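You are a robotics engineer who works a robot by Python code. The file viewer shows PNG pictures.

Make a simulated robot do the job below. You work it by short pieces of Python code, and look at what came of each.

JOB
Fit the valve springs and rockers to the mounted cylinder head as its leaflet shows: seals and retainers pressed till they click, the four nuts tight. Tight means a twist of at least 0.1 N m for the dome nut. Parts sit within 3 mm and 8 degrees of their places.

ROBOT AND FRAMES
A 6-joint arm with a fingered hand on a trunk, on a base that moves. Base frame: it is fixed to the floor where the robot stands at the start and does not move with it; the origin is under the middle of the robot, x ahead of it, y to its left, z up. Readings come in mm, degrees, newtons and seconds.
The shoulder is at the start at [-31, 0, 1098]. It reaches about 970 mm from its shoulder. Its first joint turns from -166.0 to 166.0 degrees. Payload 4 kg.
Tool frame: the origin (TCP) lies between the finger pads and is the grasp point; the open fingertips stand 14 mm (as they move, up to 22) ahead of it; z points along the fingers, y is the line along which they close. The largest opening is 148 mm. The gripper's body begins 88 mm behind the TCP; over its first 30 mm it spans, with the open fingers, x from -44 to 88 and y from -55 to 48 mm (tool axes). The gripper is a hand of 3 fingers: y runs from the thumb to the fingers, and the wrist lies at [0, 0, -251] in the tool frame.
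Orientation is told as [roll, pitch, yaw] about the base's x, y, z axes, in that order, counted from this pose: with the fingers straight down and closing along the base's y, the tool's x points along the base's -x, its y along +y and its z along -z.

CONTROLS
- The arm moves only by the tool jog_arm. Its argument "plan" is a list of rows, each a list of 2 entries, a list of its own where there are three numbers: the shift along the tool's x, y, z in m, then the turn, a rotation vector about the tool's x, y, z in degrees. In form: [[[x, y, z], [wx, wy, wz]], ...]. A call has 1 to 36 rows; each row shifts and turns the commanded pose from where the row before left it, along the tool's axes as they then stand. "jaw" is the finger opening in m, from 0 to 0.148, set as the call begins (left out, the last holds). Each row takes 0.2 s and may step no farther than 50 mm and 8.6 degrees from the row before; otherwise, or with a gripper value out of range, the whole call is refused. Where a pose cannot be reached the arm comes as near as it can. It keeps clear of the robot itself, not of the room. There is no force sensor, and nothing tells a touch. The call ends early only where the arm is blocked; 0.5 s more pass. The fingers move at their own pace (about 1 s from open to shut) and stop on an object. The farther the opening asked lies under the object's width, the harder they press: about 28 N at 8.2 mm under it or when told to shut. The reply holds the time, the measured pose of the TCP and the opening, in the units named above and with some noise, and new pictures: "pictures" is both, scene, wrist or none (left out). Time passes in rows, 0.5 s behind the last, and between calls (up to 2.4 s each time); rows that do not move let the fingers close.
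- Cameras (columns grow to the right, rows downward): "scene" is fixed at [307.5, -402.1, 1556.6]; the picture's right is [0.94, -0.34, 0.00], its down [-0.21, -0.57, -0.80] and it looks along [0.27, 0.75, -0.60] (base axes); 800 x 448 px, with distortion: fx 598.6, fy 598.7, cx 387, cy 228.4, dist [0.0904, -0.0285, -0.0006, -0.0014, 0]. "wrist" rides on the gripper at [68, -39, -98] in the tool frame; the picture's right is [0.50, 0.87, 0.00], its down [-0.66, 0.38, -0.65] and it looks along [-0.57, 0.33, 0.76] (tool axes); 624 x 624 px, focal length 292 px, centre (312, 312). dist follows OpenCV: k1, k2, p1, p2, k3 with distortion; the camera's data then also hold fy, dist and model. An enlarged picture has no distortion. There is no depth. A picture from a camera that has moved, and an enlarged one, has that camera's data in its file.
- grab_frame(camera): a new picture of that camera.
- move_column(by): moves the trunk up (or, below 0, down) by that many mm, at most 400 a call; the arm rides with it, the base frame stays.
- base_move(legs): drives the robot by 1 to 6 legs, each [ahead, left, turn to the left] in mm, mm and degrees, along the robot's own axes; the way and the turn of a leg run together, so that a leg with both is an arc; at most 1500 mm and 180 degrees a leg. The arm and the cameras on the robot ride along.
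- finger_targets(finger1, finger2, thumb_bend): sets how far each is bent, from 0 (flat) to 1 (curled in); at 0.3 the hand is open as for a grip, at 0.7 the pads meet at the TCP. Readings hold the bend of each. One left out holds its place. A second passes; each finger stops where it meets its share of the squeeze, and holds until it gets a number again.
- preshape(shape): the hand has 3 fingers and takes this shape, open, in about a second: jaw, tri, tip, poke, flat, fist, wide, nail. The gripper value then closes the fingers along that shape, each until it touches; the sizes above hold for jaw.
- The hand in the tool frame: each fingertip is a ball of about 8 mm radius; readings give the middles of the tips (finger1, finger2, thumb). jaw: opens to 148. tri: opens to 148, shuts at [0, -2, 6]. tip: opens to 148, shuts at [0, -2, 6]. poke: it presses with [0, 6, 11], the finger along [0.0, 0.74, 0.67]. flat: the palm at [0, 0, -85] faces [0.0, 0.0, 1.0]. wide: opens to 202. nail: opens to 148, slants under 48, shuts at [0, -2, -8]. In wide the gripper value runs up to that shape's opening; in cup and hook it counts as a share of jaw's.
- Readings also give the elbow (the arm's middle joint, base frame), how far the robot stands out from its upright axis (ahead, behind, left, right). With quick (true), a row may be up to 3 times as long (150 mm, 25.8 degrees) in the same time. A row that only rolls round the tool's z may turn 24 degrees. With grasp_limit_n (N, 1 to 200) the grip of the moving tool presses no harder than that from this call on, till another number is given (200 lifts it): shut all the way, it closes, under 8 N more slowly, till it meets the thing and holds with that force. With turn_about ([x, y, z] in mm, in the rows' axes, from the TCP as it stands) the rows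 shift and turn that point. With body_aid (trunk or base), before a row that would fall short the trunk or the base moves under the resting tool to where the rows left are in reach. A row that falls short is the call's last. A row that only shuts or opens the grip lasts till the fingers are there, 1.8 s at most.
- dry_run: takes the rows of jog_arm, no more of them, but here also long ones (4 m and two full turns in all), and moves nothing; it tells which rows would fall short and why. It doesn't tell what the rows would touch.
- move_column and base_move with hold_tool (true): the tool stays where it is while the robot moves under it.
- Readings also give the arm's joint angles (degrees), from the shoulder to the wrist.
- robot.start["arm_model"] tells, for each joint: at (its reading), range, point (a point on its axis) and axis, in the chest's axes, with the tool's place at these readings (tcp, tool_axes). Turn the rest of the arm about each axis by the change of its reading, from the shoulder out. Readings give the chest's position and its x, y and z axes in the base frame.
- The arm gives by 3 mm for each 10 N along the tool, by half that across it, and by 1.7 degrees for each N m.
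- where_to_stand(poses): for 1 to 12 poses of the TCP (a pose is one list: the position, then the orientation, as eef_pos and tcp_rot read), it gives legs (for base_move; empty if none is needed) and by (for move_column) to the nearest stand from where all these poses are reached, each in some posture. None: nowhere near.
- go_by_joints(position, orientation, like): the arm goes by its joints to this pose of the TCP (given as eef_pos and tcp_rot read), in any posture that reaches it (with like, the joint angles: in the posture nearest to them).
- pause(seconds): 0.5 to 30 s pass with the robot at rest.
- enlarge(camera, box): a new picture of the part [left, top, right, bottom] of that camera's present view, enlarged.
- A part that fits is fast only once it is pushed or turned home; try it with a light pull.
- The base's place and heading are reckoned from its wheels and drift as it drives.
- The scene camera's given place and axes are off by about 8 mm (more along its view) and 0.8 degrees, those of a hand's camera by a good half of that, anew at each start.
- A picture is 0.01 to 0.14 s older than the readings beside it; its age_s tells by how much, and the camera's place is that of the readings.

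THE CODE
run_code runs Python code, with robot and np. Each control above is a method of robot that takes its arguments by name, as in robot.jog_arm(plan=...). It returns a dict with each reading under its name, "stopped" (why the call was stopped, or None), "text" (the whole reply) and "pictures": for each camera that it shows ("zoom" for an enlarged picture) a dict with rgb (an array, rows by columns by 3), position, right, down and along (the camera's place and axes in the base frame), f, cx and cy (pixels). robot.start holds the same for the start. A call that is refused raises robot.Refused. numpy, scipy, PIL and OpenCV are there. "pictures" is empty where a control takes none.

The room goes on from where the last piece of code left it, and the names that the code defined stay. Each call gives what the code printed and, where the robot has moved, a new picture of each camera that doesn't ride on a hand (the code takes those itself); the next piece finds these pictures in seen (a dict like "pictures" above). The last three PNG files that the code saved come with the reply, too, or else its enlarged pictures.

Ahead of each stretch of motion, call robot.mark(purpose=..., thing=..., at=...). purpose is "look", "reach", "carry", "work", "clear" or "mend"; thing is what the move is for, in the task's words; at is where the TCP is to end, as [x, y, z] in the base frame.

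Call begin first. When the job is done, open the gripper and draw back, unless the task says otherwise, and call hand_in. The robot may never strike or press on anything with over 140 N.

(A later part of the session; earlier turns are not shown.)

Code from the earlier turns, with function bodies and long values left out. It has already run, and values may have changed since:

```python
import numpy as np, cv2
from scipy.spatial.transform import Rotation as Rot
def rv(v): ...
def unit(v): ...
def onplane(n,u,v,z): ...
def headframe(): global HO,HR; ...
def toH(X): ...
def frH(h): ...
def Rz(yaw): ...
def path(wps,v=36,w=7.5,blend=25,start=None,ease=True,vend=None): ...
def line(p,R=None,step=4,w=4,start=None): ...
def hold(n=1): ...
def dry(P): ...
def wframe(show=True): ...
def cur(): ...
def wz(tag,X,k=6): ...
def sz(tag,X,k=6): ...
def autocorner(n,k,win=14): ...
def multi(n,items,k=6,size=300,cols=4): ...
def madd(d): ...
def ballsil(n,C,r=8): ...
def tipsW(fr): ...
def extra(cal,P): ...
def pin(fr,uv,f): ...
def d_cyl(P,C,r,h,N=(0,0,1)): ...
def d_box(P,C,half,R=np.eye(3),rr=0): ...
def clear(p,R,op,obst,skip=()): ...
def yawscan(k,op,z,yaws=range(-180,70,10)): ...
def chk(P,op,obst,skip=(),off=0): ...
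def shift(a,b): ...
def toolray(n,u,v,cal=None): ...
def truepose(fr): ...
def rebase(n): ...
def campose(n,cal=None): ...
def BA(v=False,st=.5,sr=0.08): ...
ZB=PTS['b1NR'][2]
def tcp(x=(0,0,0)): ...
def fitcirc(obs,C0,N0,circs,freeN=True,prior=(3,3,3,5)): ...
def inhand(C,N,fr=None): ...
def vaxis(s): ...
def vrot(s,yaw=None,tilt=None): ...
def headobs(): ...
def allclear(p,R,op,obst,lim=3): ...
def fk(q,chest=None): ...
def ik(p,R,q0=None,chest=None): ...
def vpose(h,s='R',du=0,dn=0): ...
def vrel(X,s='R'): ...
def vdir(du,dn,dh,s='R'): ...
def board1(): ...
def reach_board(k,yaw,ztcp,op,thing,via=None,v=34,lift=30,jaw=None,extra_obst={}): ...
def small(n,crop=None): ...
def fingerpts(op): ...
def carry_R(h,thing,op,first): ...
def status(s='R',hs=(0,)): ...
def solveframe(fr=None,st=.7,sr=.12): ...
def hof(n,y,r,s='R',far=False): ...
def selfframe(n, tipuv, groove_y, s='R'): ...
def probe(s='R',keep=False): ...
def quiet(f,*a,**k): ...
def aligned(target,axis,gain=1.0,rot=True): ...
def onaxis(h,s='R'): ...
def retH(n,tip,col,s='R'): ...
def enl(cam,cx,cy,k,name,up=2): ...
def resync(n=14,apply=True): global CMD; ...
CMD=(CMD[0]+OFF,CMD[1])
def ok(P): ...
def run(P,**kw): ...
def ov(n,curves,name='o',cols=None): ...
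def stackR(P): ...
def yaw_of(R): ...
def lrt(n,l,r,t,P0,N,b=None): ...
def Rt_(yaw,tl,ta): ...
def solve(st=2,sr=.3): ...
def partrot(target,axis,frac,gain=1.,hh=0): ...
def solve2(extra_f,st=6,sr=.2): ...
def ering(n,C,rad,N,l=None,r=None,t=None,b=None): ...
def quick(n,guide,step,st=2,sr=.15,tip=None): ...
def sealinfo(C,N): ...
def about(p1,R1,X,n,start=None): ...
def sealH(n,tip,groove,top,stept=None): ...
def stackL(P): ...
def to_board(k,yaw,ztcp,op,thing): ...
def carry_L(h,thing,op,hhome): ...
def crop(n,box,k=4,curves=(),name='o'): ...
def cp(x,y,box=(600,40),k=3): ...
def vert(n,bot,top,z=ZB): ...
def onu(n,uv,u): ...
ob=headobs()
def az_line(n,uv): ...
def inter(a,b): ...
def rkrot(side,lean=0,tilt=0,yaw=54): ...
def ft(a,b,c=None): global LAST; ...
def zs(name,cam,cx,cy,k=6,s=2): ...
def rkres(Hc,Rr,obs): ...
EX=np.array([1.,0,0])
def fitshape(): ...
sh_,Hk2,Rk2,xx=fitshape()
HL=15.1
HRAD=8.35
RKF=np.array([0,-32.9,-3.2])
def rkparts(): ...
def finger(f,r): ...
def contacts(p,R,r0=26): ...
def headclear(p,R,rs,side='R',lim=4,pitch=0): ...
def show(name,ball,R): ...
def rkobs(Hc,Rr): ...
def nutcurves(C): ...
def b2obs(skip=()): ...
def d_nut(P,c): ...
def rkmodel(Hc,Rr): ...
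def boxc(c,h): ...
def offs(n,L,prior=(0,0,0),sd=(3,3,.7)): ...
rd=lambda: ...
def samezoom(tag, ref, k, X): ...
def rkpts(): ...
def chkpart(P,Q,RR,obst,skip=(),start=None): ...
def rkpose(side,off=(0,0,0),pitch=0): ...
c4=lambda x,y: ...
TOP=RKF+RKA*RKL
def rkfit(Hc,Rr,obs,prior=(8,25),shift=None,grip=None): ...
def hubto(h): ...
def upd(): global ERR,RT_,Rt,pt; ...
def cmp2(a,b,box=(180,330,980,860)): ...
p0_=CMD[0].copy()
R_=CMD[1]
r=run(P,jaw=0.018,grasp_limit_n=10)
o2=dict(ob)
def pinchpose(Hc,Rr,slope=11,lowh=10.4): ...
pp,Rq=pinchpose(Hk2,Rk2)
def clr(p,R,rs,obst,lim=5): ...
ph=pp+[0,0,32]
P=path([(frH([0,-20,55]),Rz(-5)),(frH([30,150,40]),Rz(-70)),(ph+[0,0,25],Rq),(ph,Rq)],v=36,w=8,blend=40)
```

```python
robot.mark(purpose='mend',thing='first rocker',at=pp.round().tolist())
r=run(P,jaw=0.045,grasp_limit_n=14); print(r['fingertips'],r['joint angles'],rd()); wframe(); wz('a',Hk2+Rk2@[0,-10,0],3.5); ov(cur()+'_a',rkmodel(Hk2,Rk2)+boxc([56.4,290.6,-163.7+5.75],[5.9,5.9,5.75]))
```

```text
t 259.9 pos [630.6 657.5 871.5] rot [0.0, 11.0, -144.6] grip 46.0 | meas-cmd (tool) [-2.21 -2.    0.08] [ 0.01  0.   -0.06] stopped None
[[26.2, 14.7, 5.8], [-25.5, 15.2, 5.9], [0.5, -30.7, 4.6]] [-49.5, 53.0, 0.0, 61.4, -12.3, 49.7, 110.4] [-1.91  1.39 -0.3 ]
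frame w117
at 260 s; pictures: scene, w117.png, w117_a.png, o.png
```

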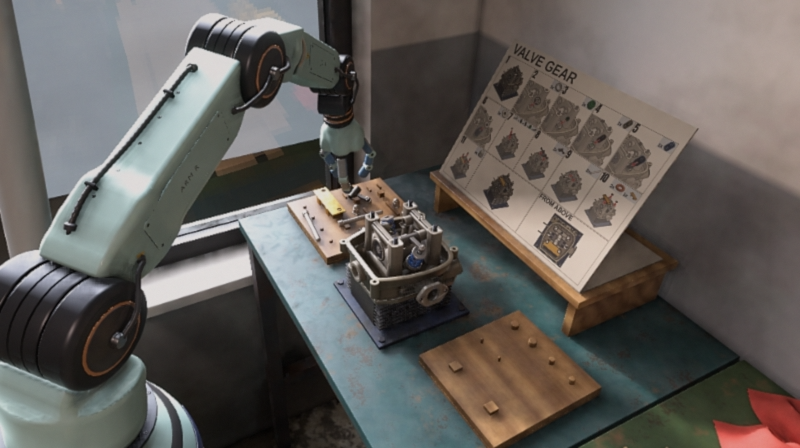

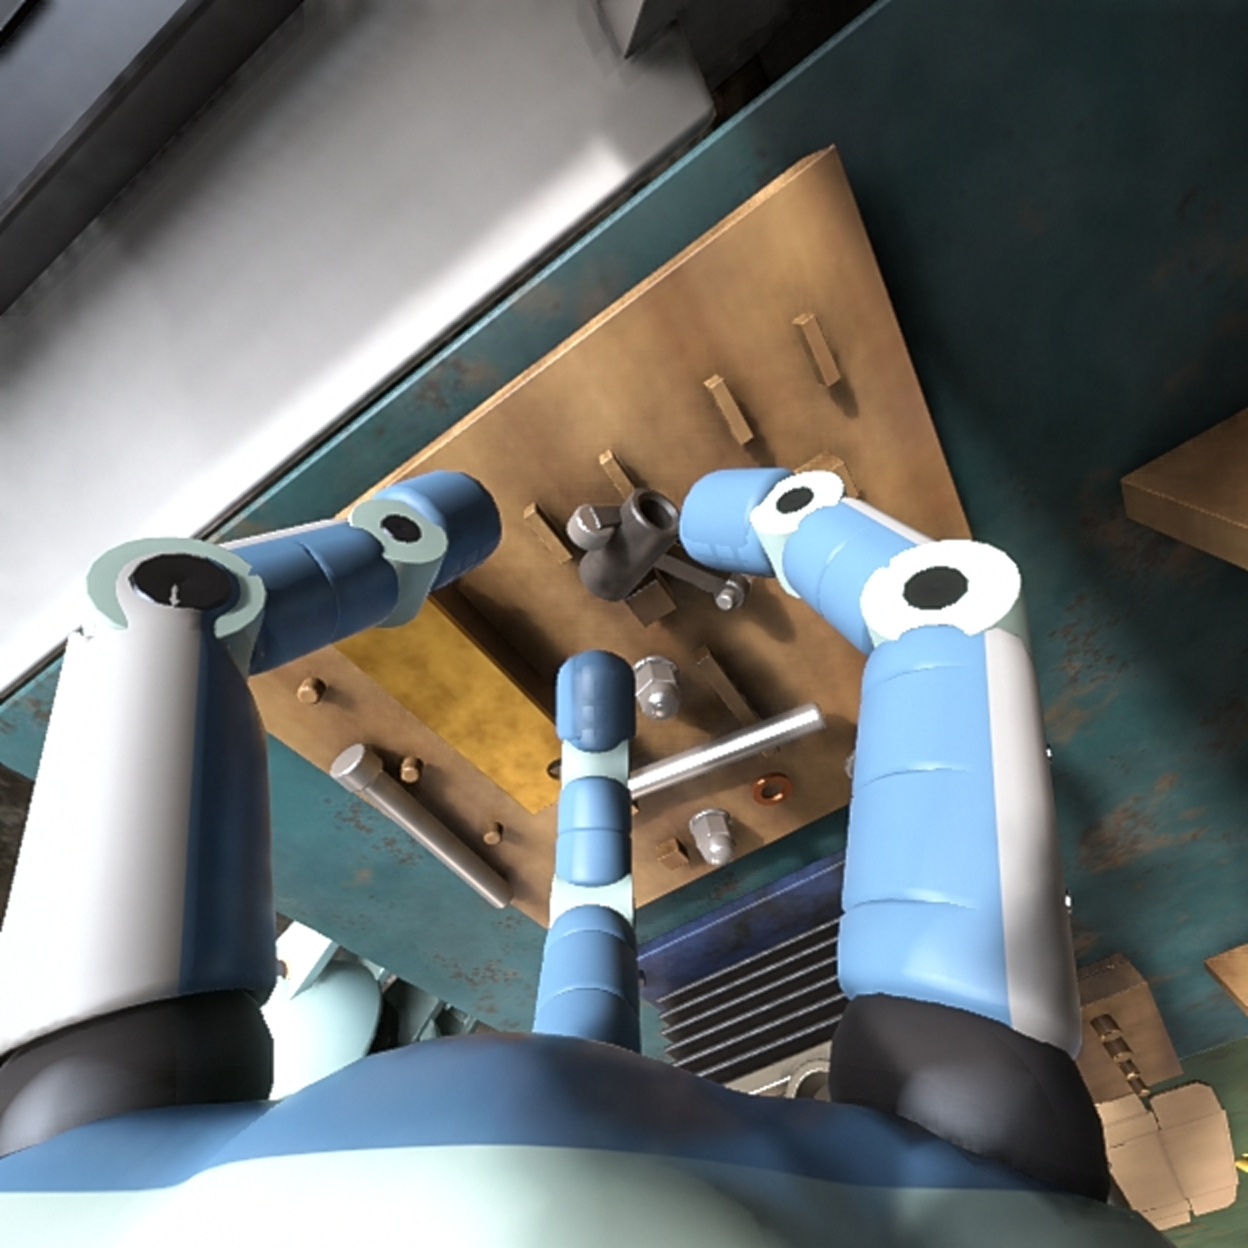

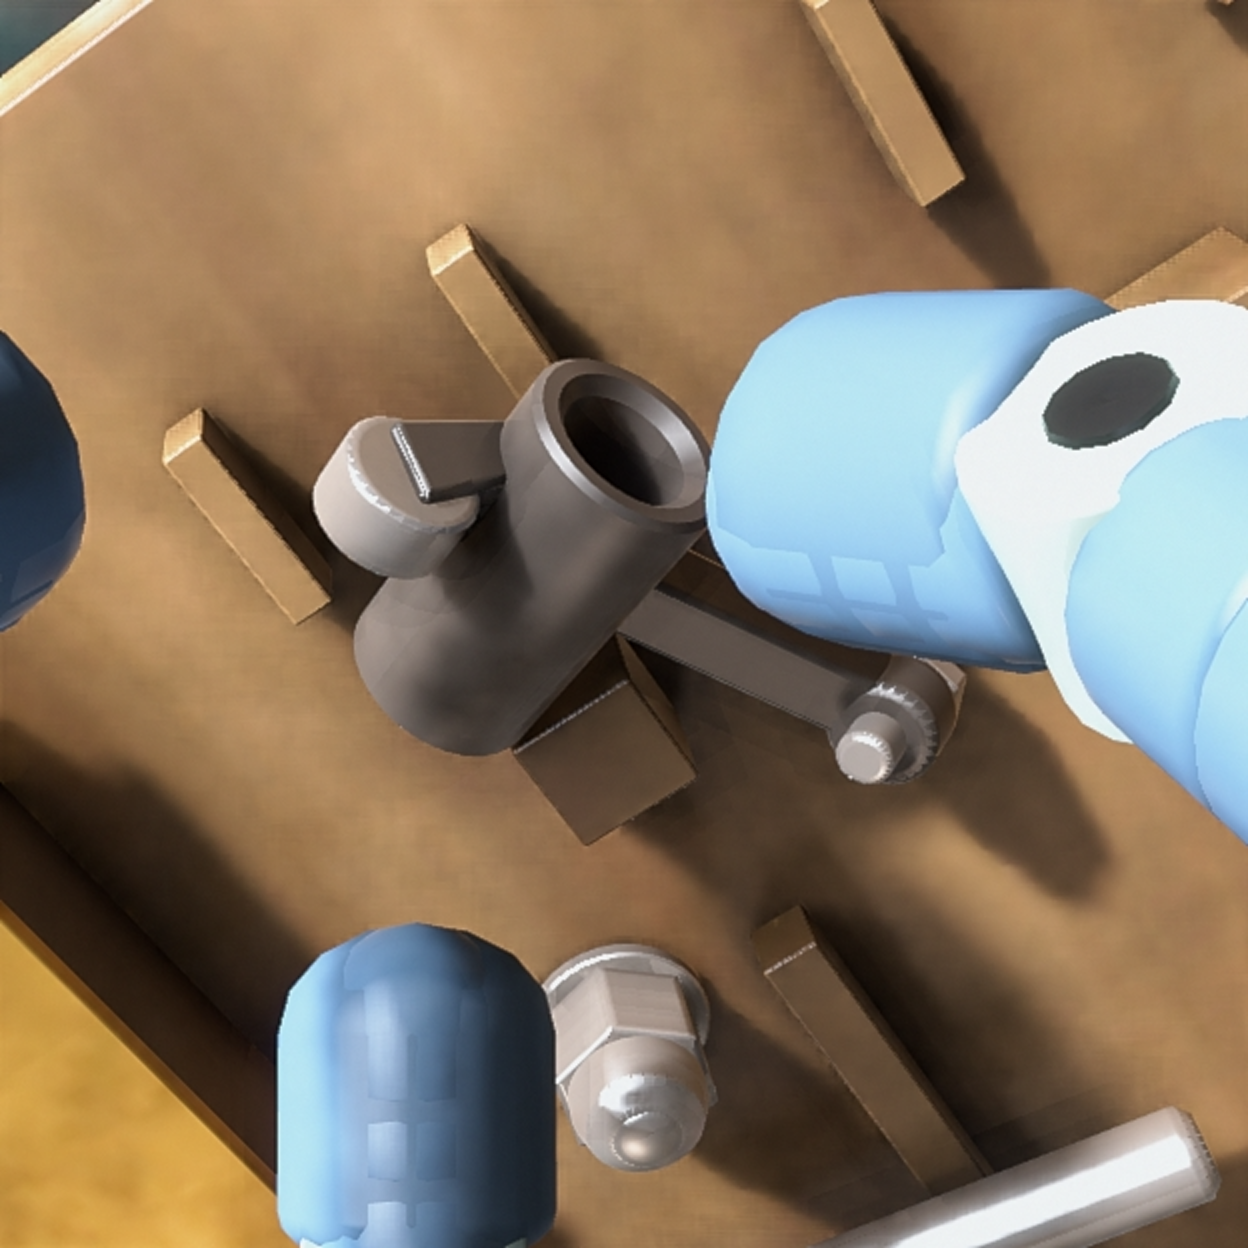

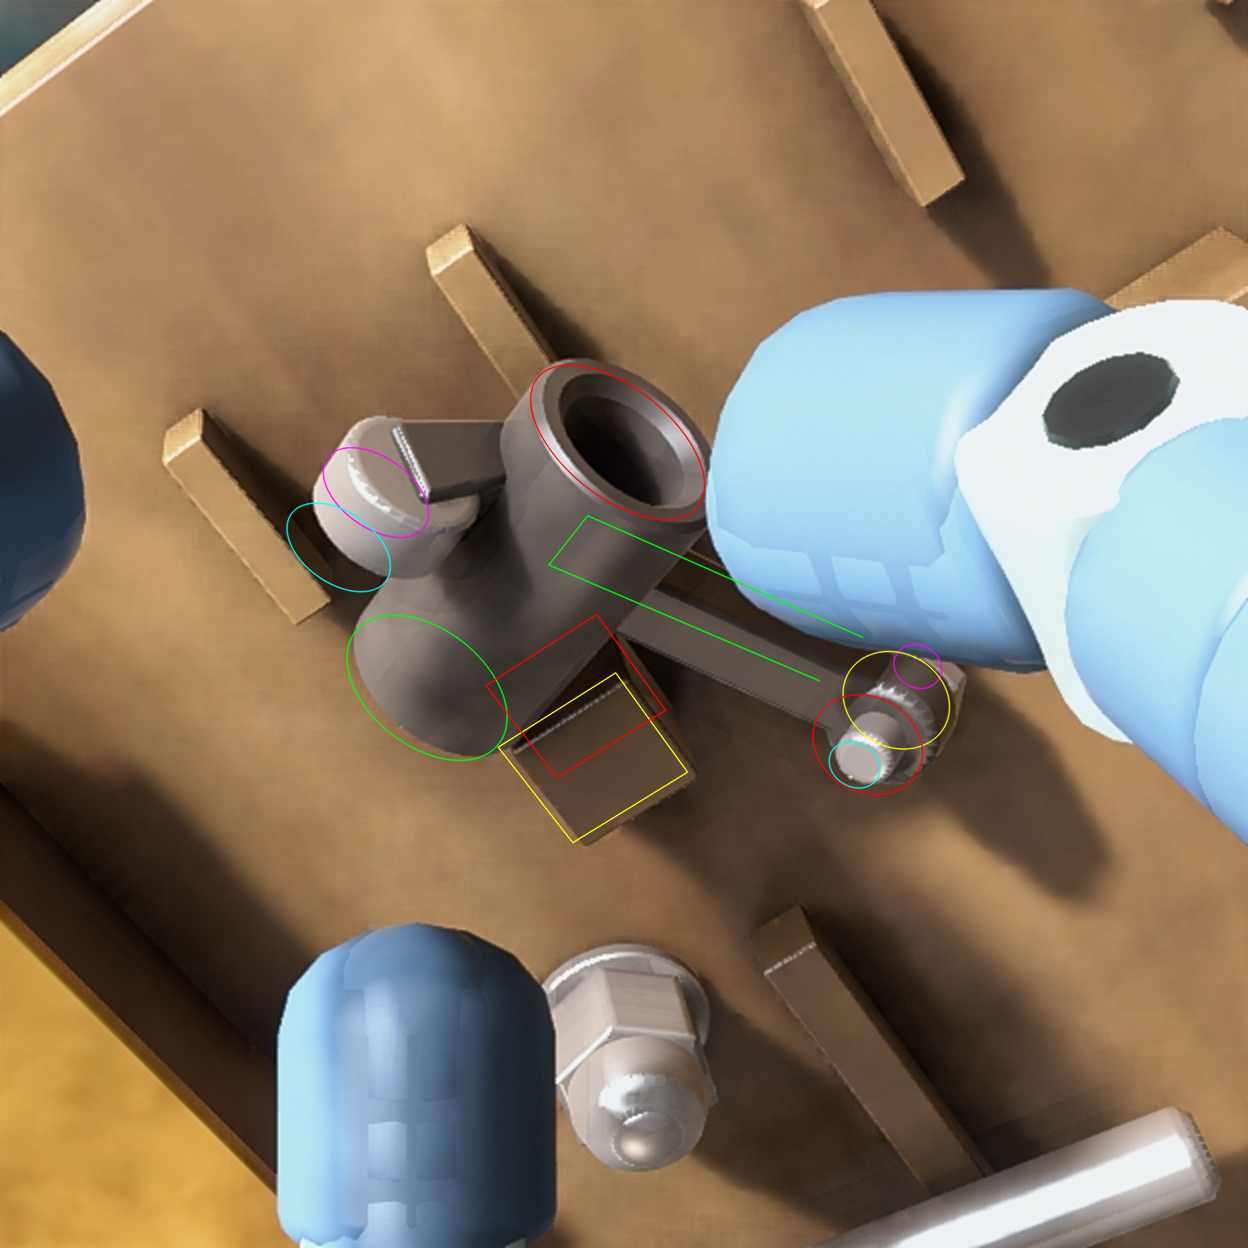

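```python
n=cur()+'_a'
obs=[(n,'pt',(624,440),[-HL,0,0]),(n,'pt',(864,759),RKF),(n,'circ',(355,645),[HL-.6,0,0],EX,HRAD),(n,'circ',(400,728),[HL-.6,0,0],EX,HRAD),(n,'circ',(480,756),[HL-.6,0,0],EX,HRAD),(n,'sil',(600,652)),(n,'sil',(690,549)),(n,'sil',(515,408)),(n,'sil',(372,600))]
Hk3,Rk3=rkfit(Hk2,Rk2,obs,prior=(1.,2.)); print(toH(Hk3),(HR.T@Rk3).round(2))
pp,Rq2=pinchpose(Hk3,Rk3,11,10.7); print(toH(pp),np.degrees(Rot.from_matrix(Rq.T@Rq2).as_rotvec()))
r=robot.finger_targets(thumb_bend=0.47); LAST=r; print(r['bend'],r['fingertips'])
Rq=Rq2; r=run(line(pp+[0,0,8],Rq,step=9)+line(pp,Rq,step=3,start=(pp+[0,0,8],Rq))); print(r['fingertips'],rd()); wframe(False); wz('a',Hk3+Rk3@[0,-5,0],3.5); sz('r',Hk3,6)
```

```text
res [ 1.8  1.   0.4  0.1  0.5  0.1  0.6  1.6  1.5 -0.4  0.9] sd [0.12 0.3  0.6  0.67 0.86 0.35] shift [0. 0. 0.]
[  61.79  309.43 -150.32] [[-0.83 -0.46  0.33]
 [-0.43  0.89  0.16]
 [-0.37 -0.01 -0.93]]
[  55.08  319.92 -143.01] [ 0.08 -0.   -0.44]
[0.58, 0.58, 0.47] [[26.2, 14.7, 5.8], [-25.5, 15.2, 5.9], [0.0, -50.6, 5.3]]
t 262.4 pos [633.6 655.4 841.2] rot [0.0, 11.0, -144.5] grip 56.1 | meas-cmd (tool) [-1.19  0.77 -1.15] [-0.05 -0.    0.28] stopped None
[[26.2, 14.7, 5.8], [-25.5, 15.2, 5.9], [-0.2, -51.2, 6.0]] [ 0.33 -0.43  1.1 ]
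frame w118
s38_r
at 262 s; pictures: scene, w118_a.png, s38_r.png
```

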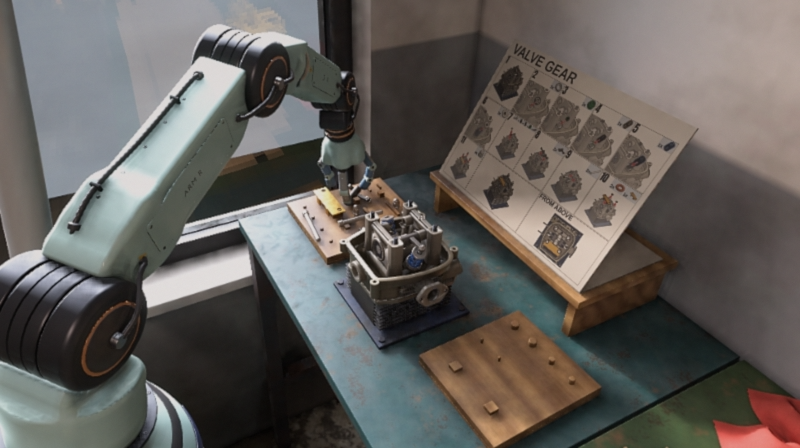

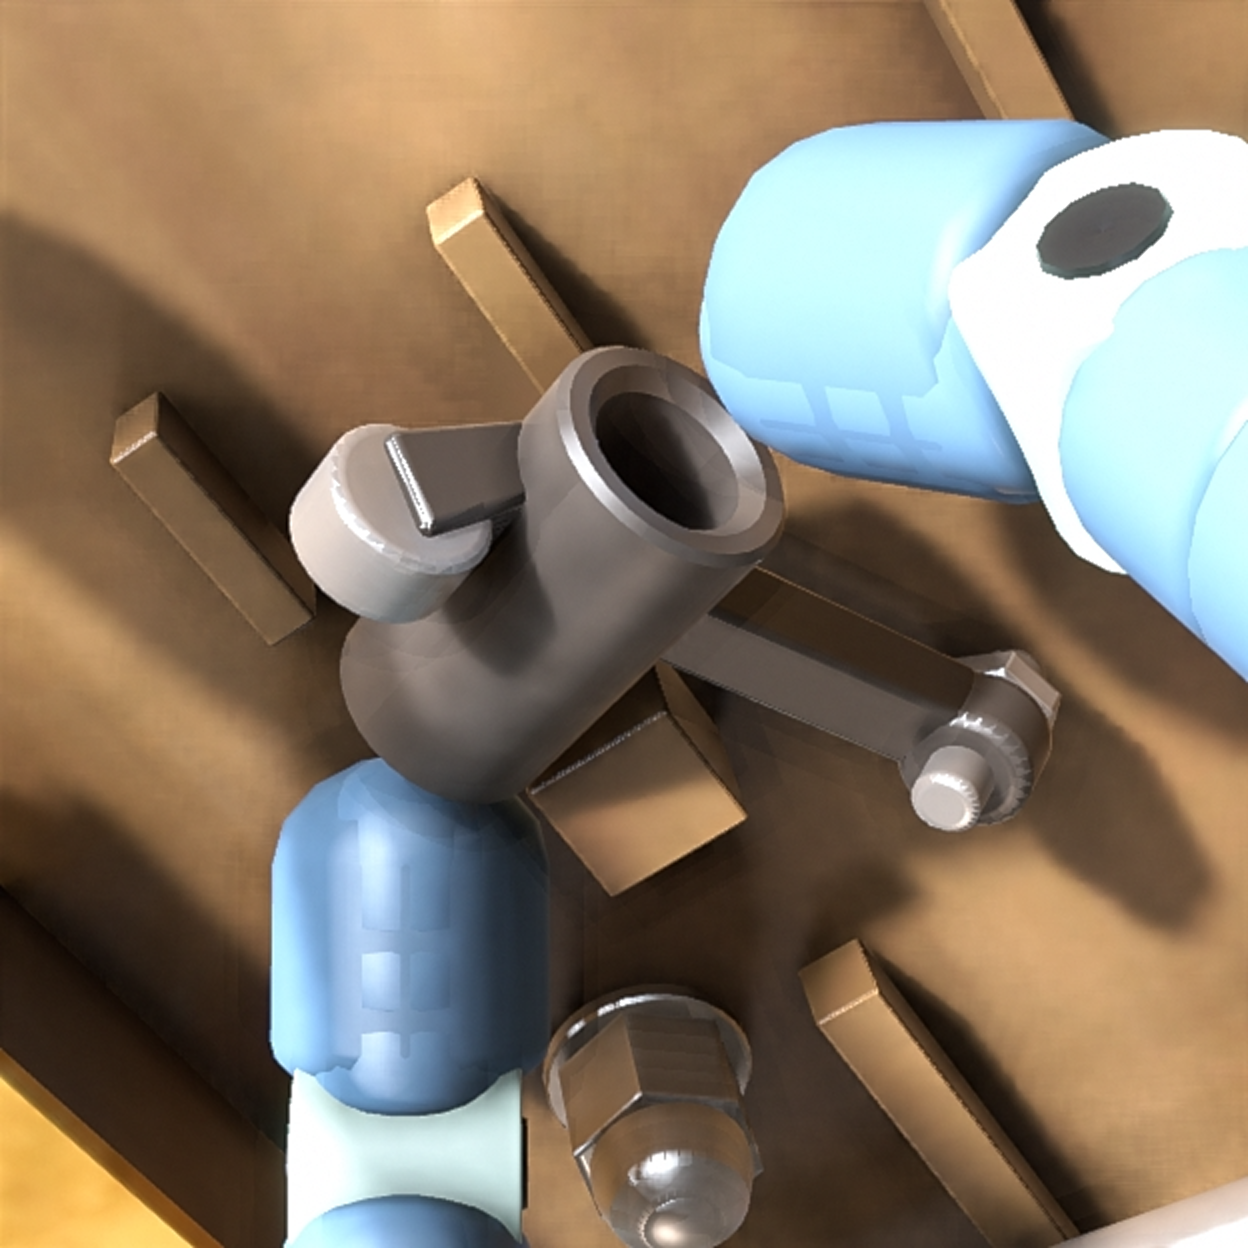

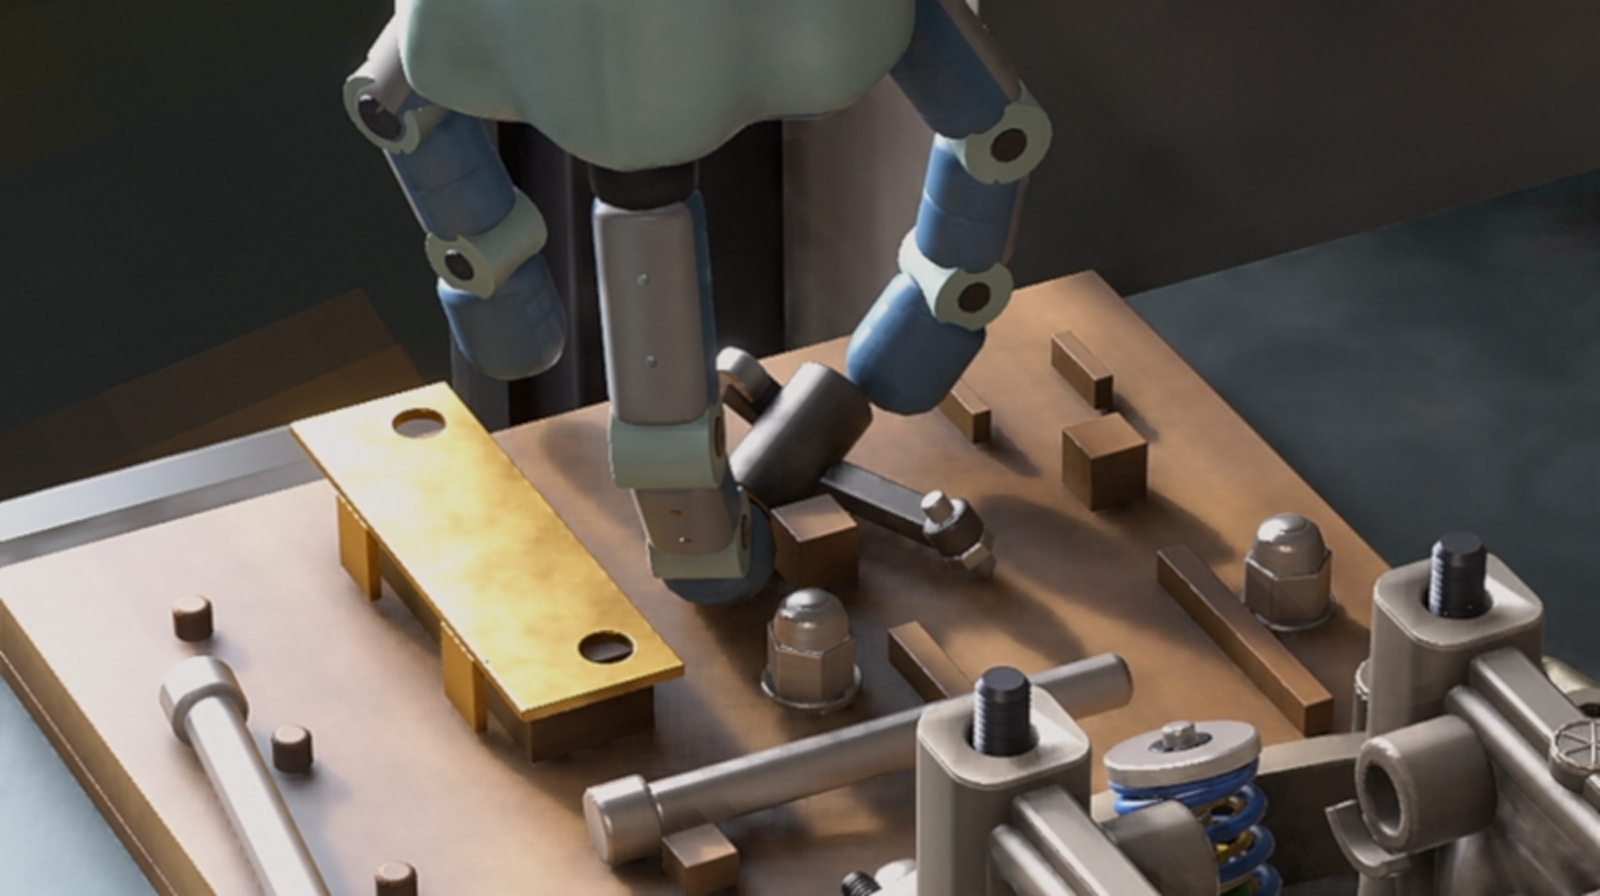

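```python
n=cur()+'_a'; b=np.array([56.4,290.6,-163.7])
# block corners as seen from the last picture, taken as the reference
prev='w117_a'; ref=[onplane(prev,*uv,ZB+11.5) for uv in [(512,750),(628,680),(696,776),(587,846)]]; ref2=[onplane(prev,*uv,ZB+6.4) for uv in [(163,459),(298,625),(433,278)]]
print([toH(x).round(1) for x in ref+ref2])
L=list(zip(ref+ref2,[(529,792),(667,712),(747,817),(613,895),(110,463),(274,646),(437,246)]))+[(Hk3+Rk3@[-HL,0,0],(675,454)),(Hk3+Rk3@RKF,(945,802))]
e=offs(n,L,prior=(0,0,0),sd=(3,3,3))
for f,sg in ((0,-1),(1,1)):
    for rr in (26,24,22):
        az=np.radians([30,150][f]); t=CMD[0]+e+CMD[1]@[rr*np.cos(az),rr*np.sin(az),6]; print(f,rr,((t-Hk3)@Rk3).round(1),'height',round(t[2]-ZB,1))
```

```text
[array([  51.3,  295.5, -152.2]), array([  62.8,  295.3, -152.2]), array([  62.7,  283.9, -152.2]), array([  51.3,  283.6, -152.2]), array([  42.3,  331.4, -157.3]), array([  42.3,  313.5, -157.3]), array([  68. ,  331. , -157.3])]
hand offset [ 0.53 -0.44  0.37] res [-2. -1. -1.  0. -4.  2.  0.  2.  3. -7.  0. -2.  2.  1.  1. -0.  0.  5.]
0 26 [-23.   -1.3   2.5] height 19.5
0 24 [-21.3  -0.3   2.2] height 19.1
0 22 [-19.6   0.7   1.9] height 18.8
1 26 [21.3 -1.3 -5.7] height 10.9
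1 24 [19.6 -0.3 -5.4] height 11.2
1 22 [17.9  0.7 -5.1] height 11.5
at 262 s; pictures: none, as the robot has not moved
```

```python
Xl=np.array([-21.5,12.4,6]); R1=CMD[1]@rv([0,2,0]); 
if (R1[:,0][2]<CMD[1][:,0][2]): R1=CMD[1]@rv([0,-2,0])
r=run([(tcp(Xl)+[0,0,-0.9]-R1@Xl,R1)]); print(r['fingertips'],rd())
r=robot.finger_targets(finger1=0.65,finger2=0.65); LAST=r; print(r['bend'],r['fingertips'],rd()); wframe(False); wz('a',Hk3+Rk3@[0,-5,0],3.5); sz('r',Hk3,6)
```

```text
t 262.9 pos [632.5 654.5 841.6] rot [0.3, 12.9, -144.2] grip 56.1 | meas-cmd (tool) [-2.04  0.86 -2.02] [-0.3  -0.1  -0.02] stopped None
[[26.2, 14.7, 5.8], [-25.5, 15.2, 5.9], [-0.2, -51.2, 6.0]] [-0.48 -1.12  1.71]
[0.64, 0.6, 0.47] [[17.3, 8.6, 6.1], [-22.4, 12.7, 7.8], [-0.2, -51.2, 6.0]] [-0.28 -0.92  2.01]
frame w119
s39_r
at 264 s; pictures: scene, w119_a.png, s39_r.png
```

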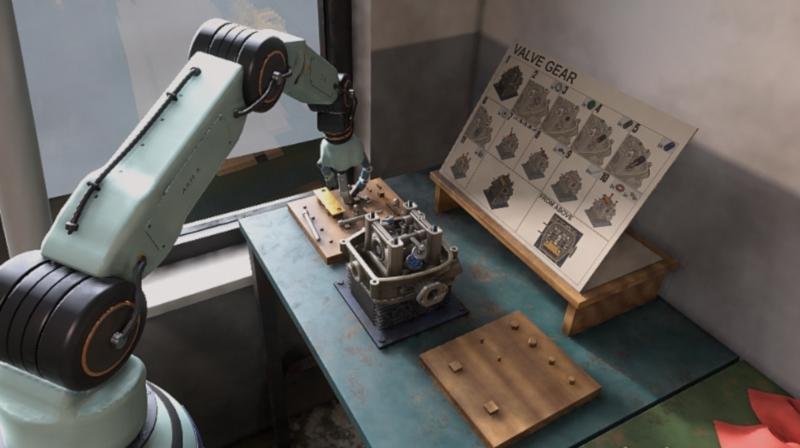

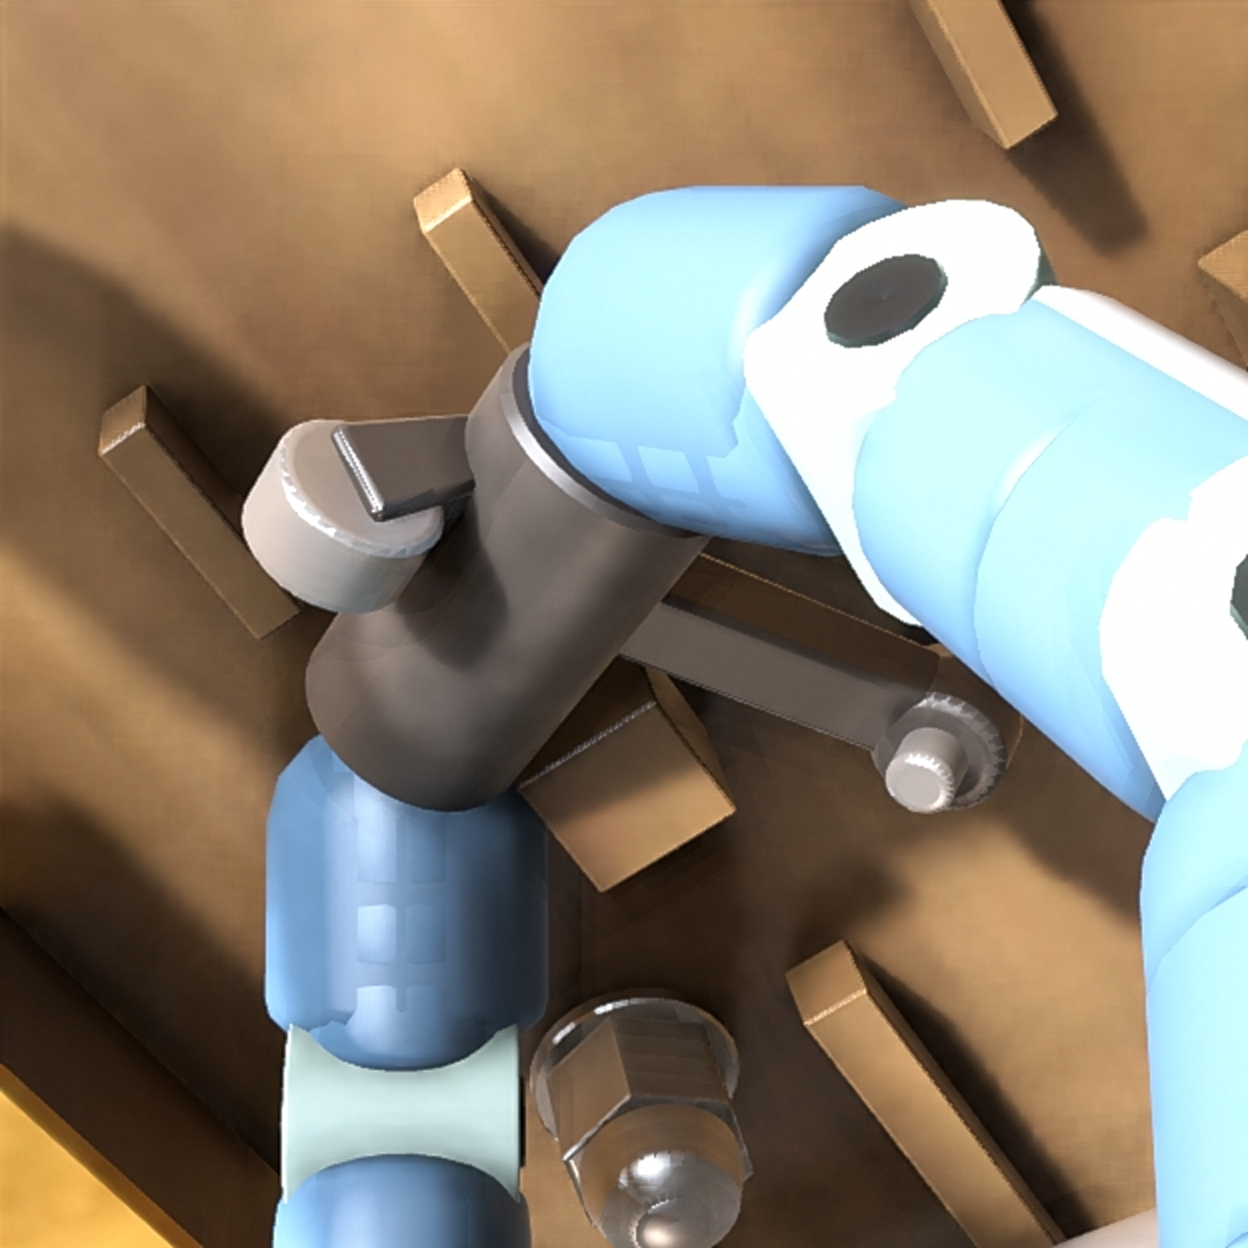

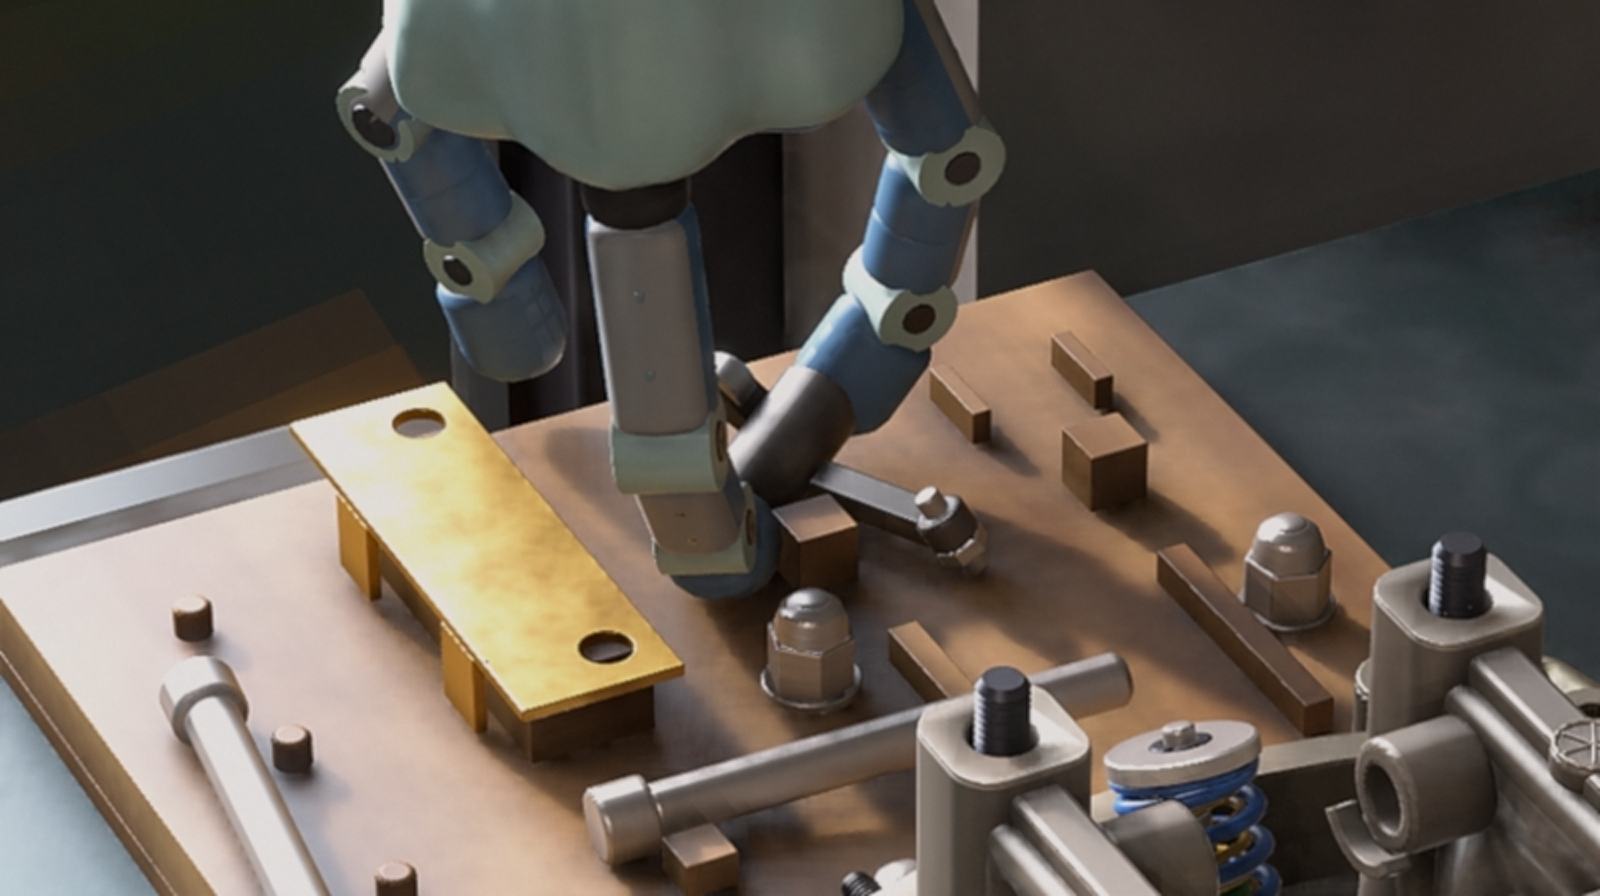

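```python
r=run(line(CMD[0]+[0,0,9],CMD[1],step=2.3)); print(r['bend'],r['fingertips'],rd()); wframe(False); wz('a',tcp([0,17,6]),3.5); sz('r',Hk3,6)
```

```text
t 265.4 pos [632.9 654.8 849.3] rot [0.3, 12.9, -144.2] grip 49.2 | meas-cmd (tool) [-1.84  0.85 -0.64] [-0.3  -0.1  -0.02] stopped None
[0.65, 0.59, 0.47] [[13.9, 11.4, 4.6], [-25.7, 13.0, 7.9], [-0.2, -51.2, 6.0]] [-0.08 -0.82  0.41]
frame w120
s40_r
at 265 s; pictures: scene, w120_a.png, s40_r.png
```

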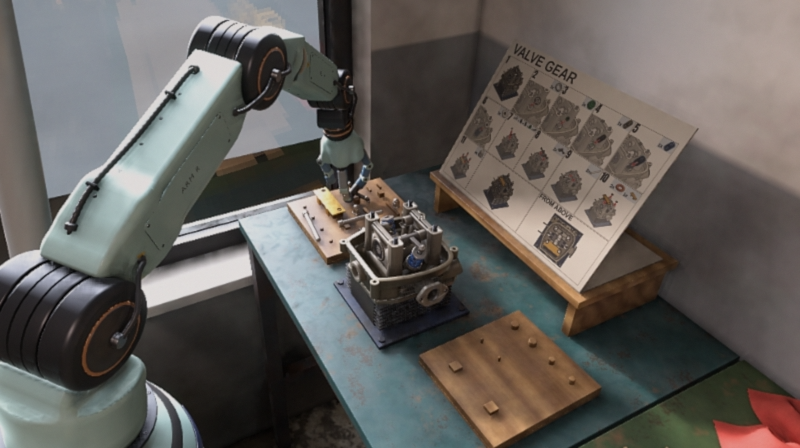

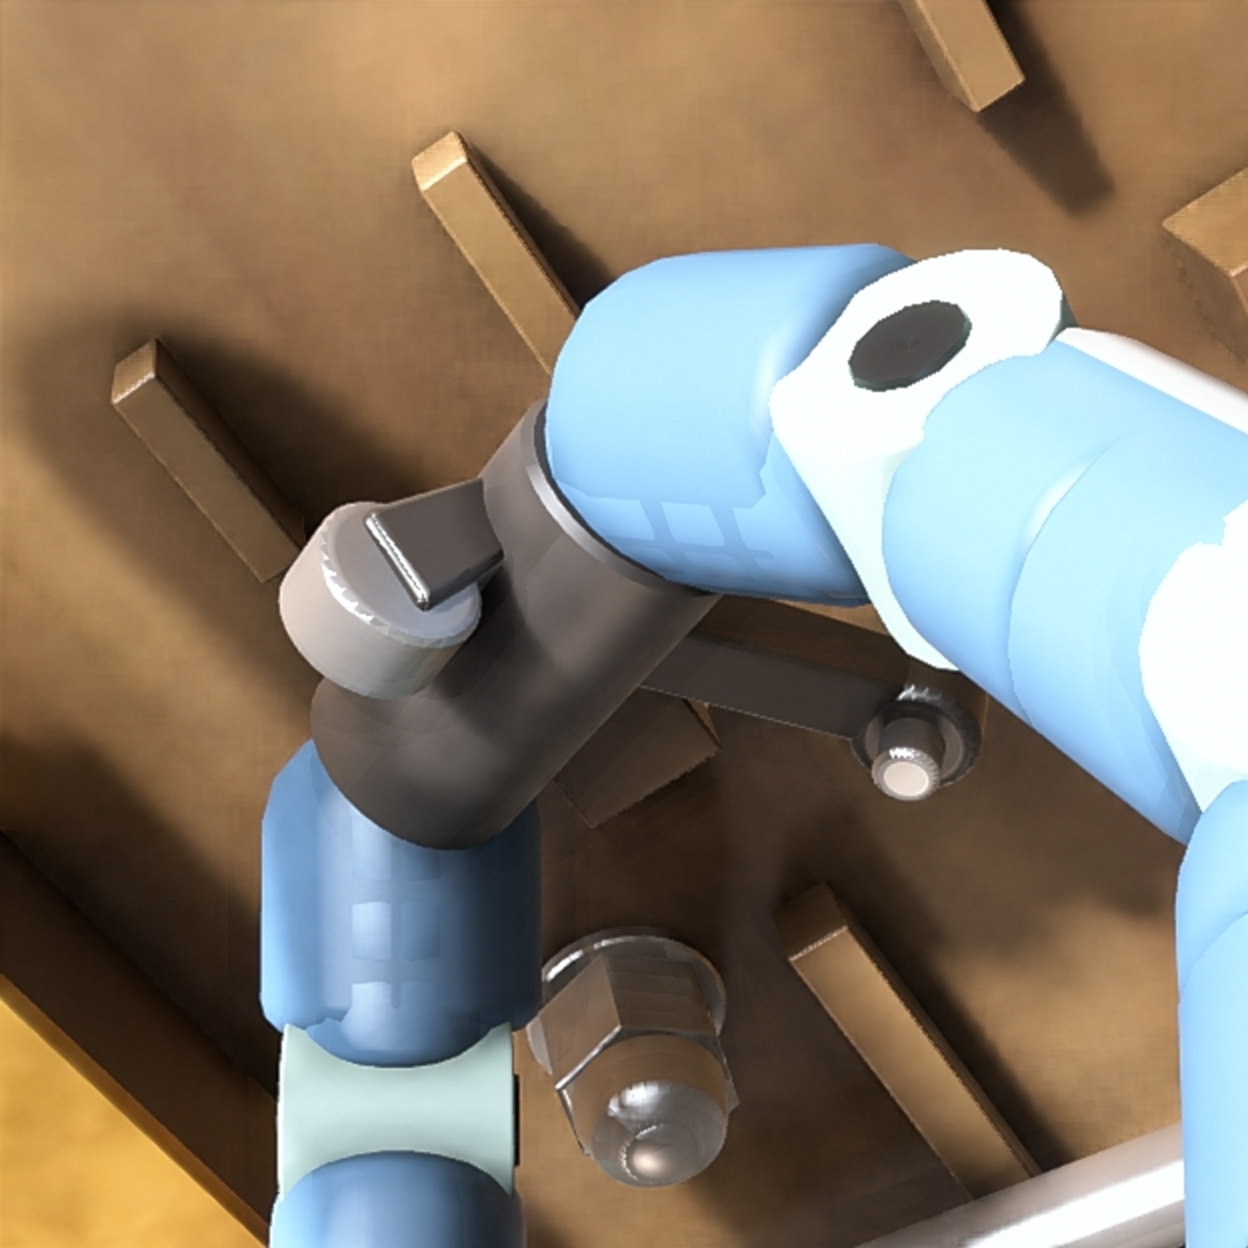

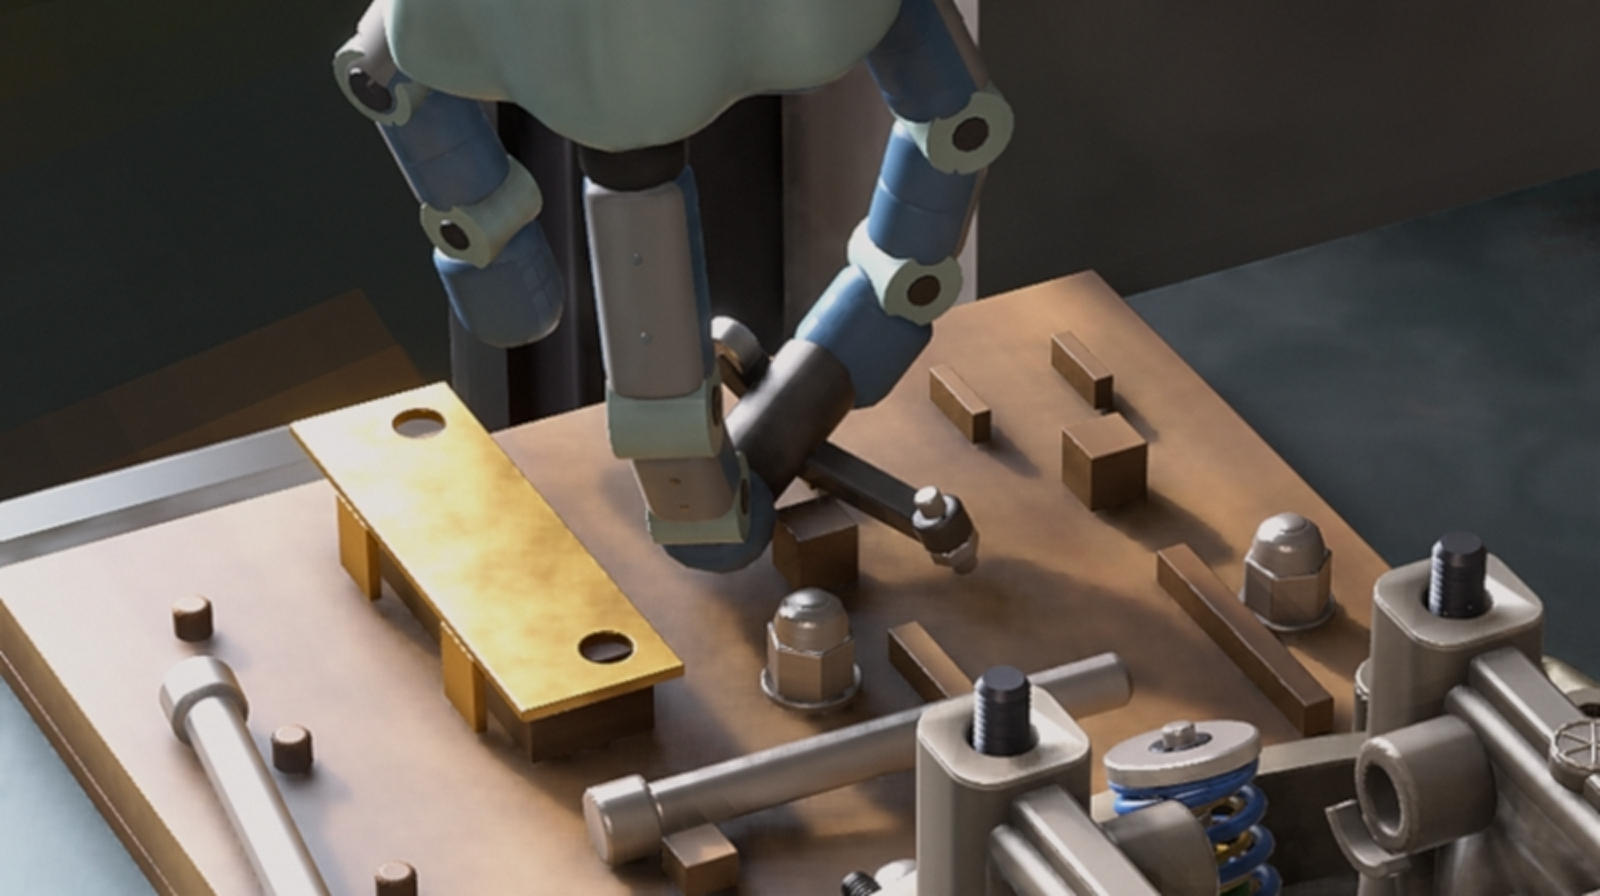

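```python
n=cur()+'_a'; sn='s40_r'; ee=np.array([0,-.9,.3])
obs=[(n,'pt',(905,777),RKF),(n,'circ',(312,715),[HL-.6,0,0],EX,HRAD),(n,'circ',(360,808),[HL-.6,0,0],EX,HRAD),(n,'circ',(455,849),[HL-.6,0,0],EX,HRAD),(n,'sil',(620,705)),(n,'sil',(712,605)),(n,'sil',(505,440)),
     (n,'circ',(530,470),[-HL+.6,0,0],EX,HRAD),(n,'circ',(610,566),[-HL+.6,0,0],EX,HRAD),(sn,'pt',(927,494),RKF),(sn,'sil',(770,375)),(sn,'sil',(830,432))]
Hh,Rr=rkfit(Hk3+[-2,-1,9],Rk3,obs,prior=(4,15),shift='s'); print(toH(Hh),(HR.T@Rr).round(2),'tip height',(Hh+Rr@TOP)[2]-ZB)
HIN=(Hh-CMD[0])@CMD[1]; RIN=CMD[1].T@Rr; print('in hand',HIN,RIN[:,0]); 
for t in LAST['fingertips'][:2]: print(((np.array(t)-HIN)@RIN).round(1))
```

```text
res [-0.2  0.4 -0.4  0.2 -0.1  0.7  0.4  1.   0.3 -0.4  0.9  0.4 -3.4 -2.4] sd [0.1  0.31 0.48 0.52 0.53 0.28] shift [-0.2 -0.1 -0.5]
[  57.43  307.67 -142.88] [[-0.85 -0.5   0.19]
 [-0.43  0.85  0.29]
 [-0.31  0.16 -0.94]] tip height 1.364379884939126
in hand [-5.04 11.97  7.72] [-1.   -0.    0.09]
[-19.1   0.9  -1.3]
[20.6 -0.8 -1.8]
at 265 s; pictures: none, as the robot has not moved
```

```python
tip=Hh+Rr@TOP; ex=Rr[:,0]; dh=unit(np.cross(ex,[0,0,1])); dh*=np.sign(dh@(tip-Hh)); eh=unit(ex*[1,1,0]); rho0=np.degrees(np.arcsin(-ex[2]))
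rel=Hh-tip; upv=unit(rel-dh*(rel@dh)); L_=np.linalg.norm(rel); th0=np.degrees(np.arctan2(rel@upv,-rel@dh)); print(toH(tip),dh@HR,rho0,L_,th0,upv@HR)
Rs0=CMD[1].copy(); sgn=1 if abs((rv(dh*rho0)@ex)[2])<abs((rv(-dh*rho0)@ex)[2]) else -1
def arcpose(th,f,dL=0,tip_=None):
    Q=rv(dh*sgn*rho0*f); hub=(tip if tip_ is None else tip_)+(L_+dL)*(-dh*np.cos(np.radians(th))+Q@upv*np.sin(np.radians(th))); R=Q@Rs0
    return hub-R@HIN,R
P=[arcpose(th0+(60-th0)*f,f) for f in np.linspace(0,1,7)[1:]]
o2.pop('rk1',None)
for p,R in P[::2]+P[-1:]: print(toH(p+R@HIN).round(1),clr(p,R,[18,29,51],o2,6))
r=run(P); print(r['bend'],r['fingertips'],rd()); wframe(False); wz('a',tcp([-5,17,16]),3.5); sz('r',Hk3+[0,-10,15],6)
```

```text
[  80.25  276.94 -162.33] [ 0.46 -0.89  0.  ] 18.042010917214835 42.940740371116966 28.46261232405103 [-0.28 -0.14  0.95]
[  58.5  305.9 -139.3] []
[  62.1  302.2 -132.8] []
[  67.3  298.2 -127.3] []
[  70.5  296.1 -125.1] []
t 267.6 pos [646.  648.3 864.3] rot [0.0, -3.6, -143.9] grip 49.3 | meas-cmd (tool) [-3.79 -2.54  1.47] [-0.11  1.44 -0.32] stopped None
[0.64, 0.6, 0.47] [[15.4, 11.0, 5.8], [-22.9, 11.9, 8.4], [-0.2, -51.2, 6.0]] [-3.65  0.78 -0.93]
frame w121
s41_r
at 268 s; pictures: scene, w121_a.png, s41_r.png
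```

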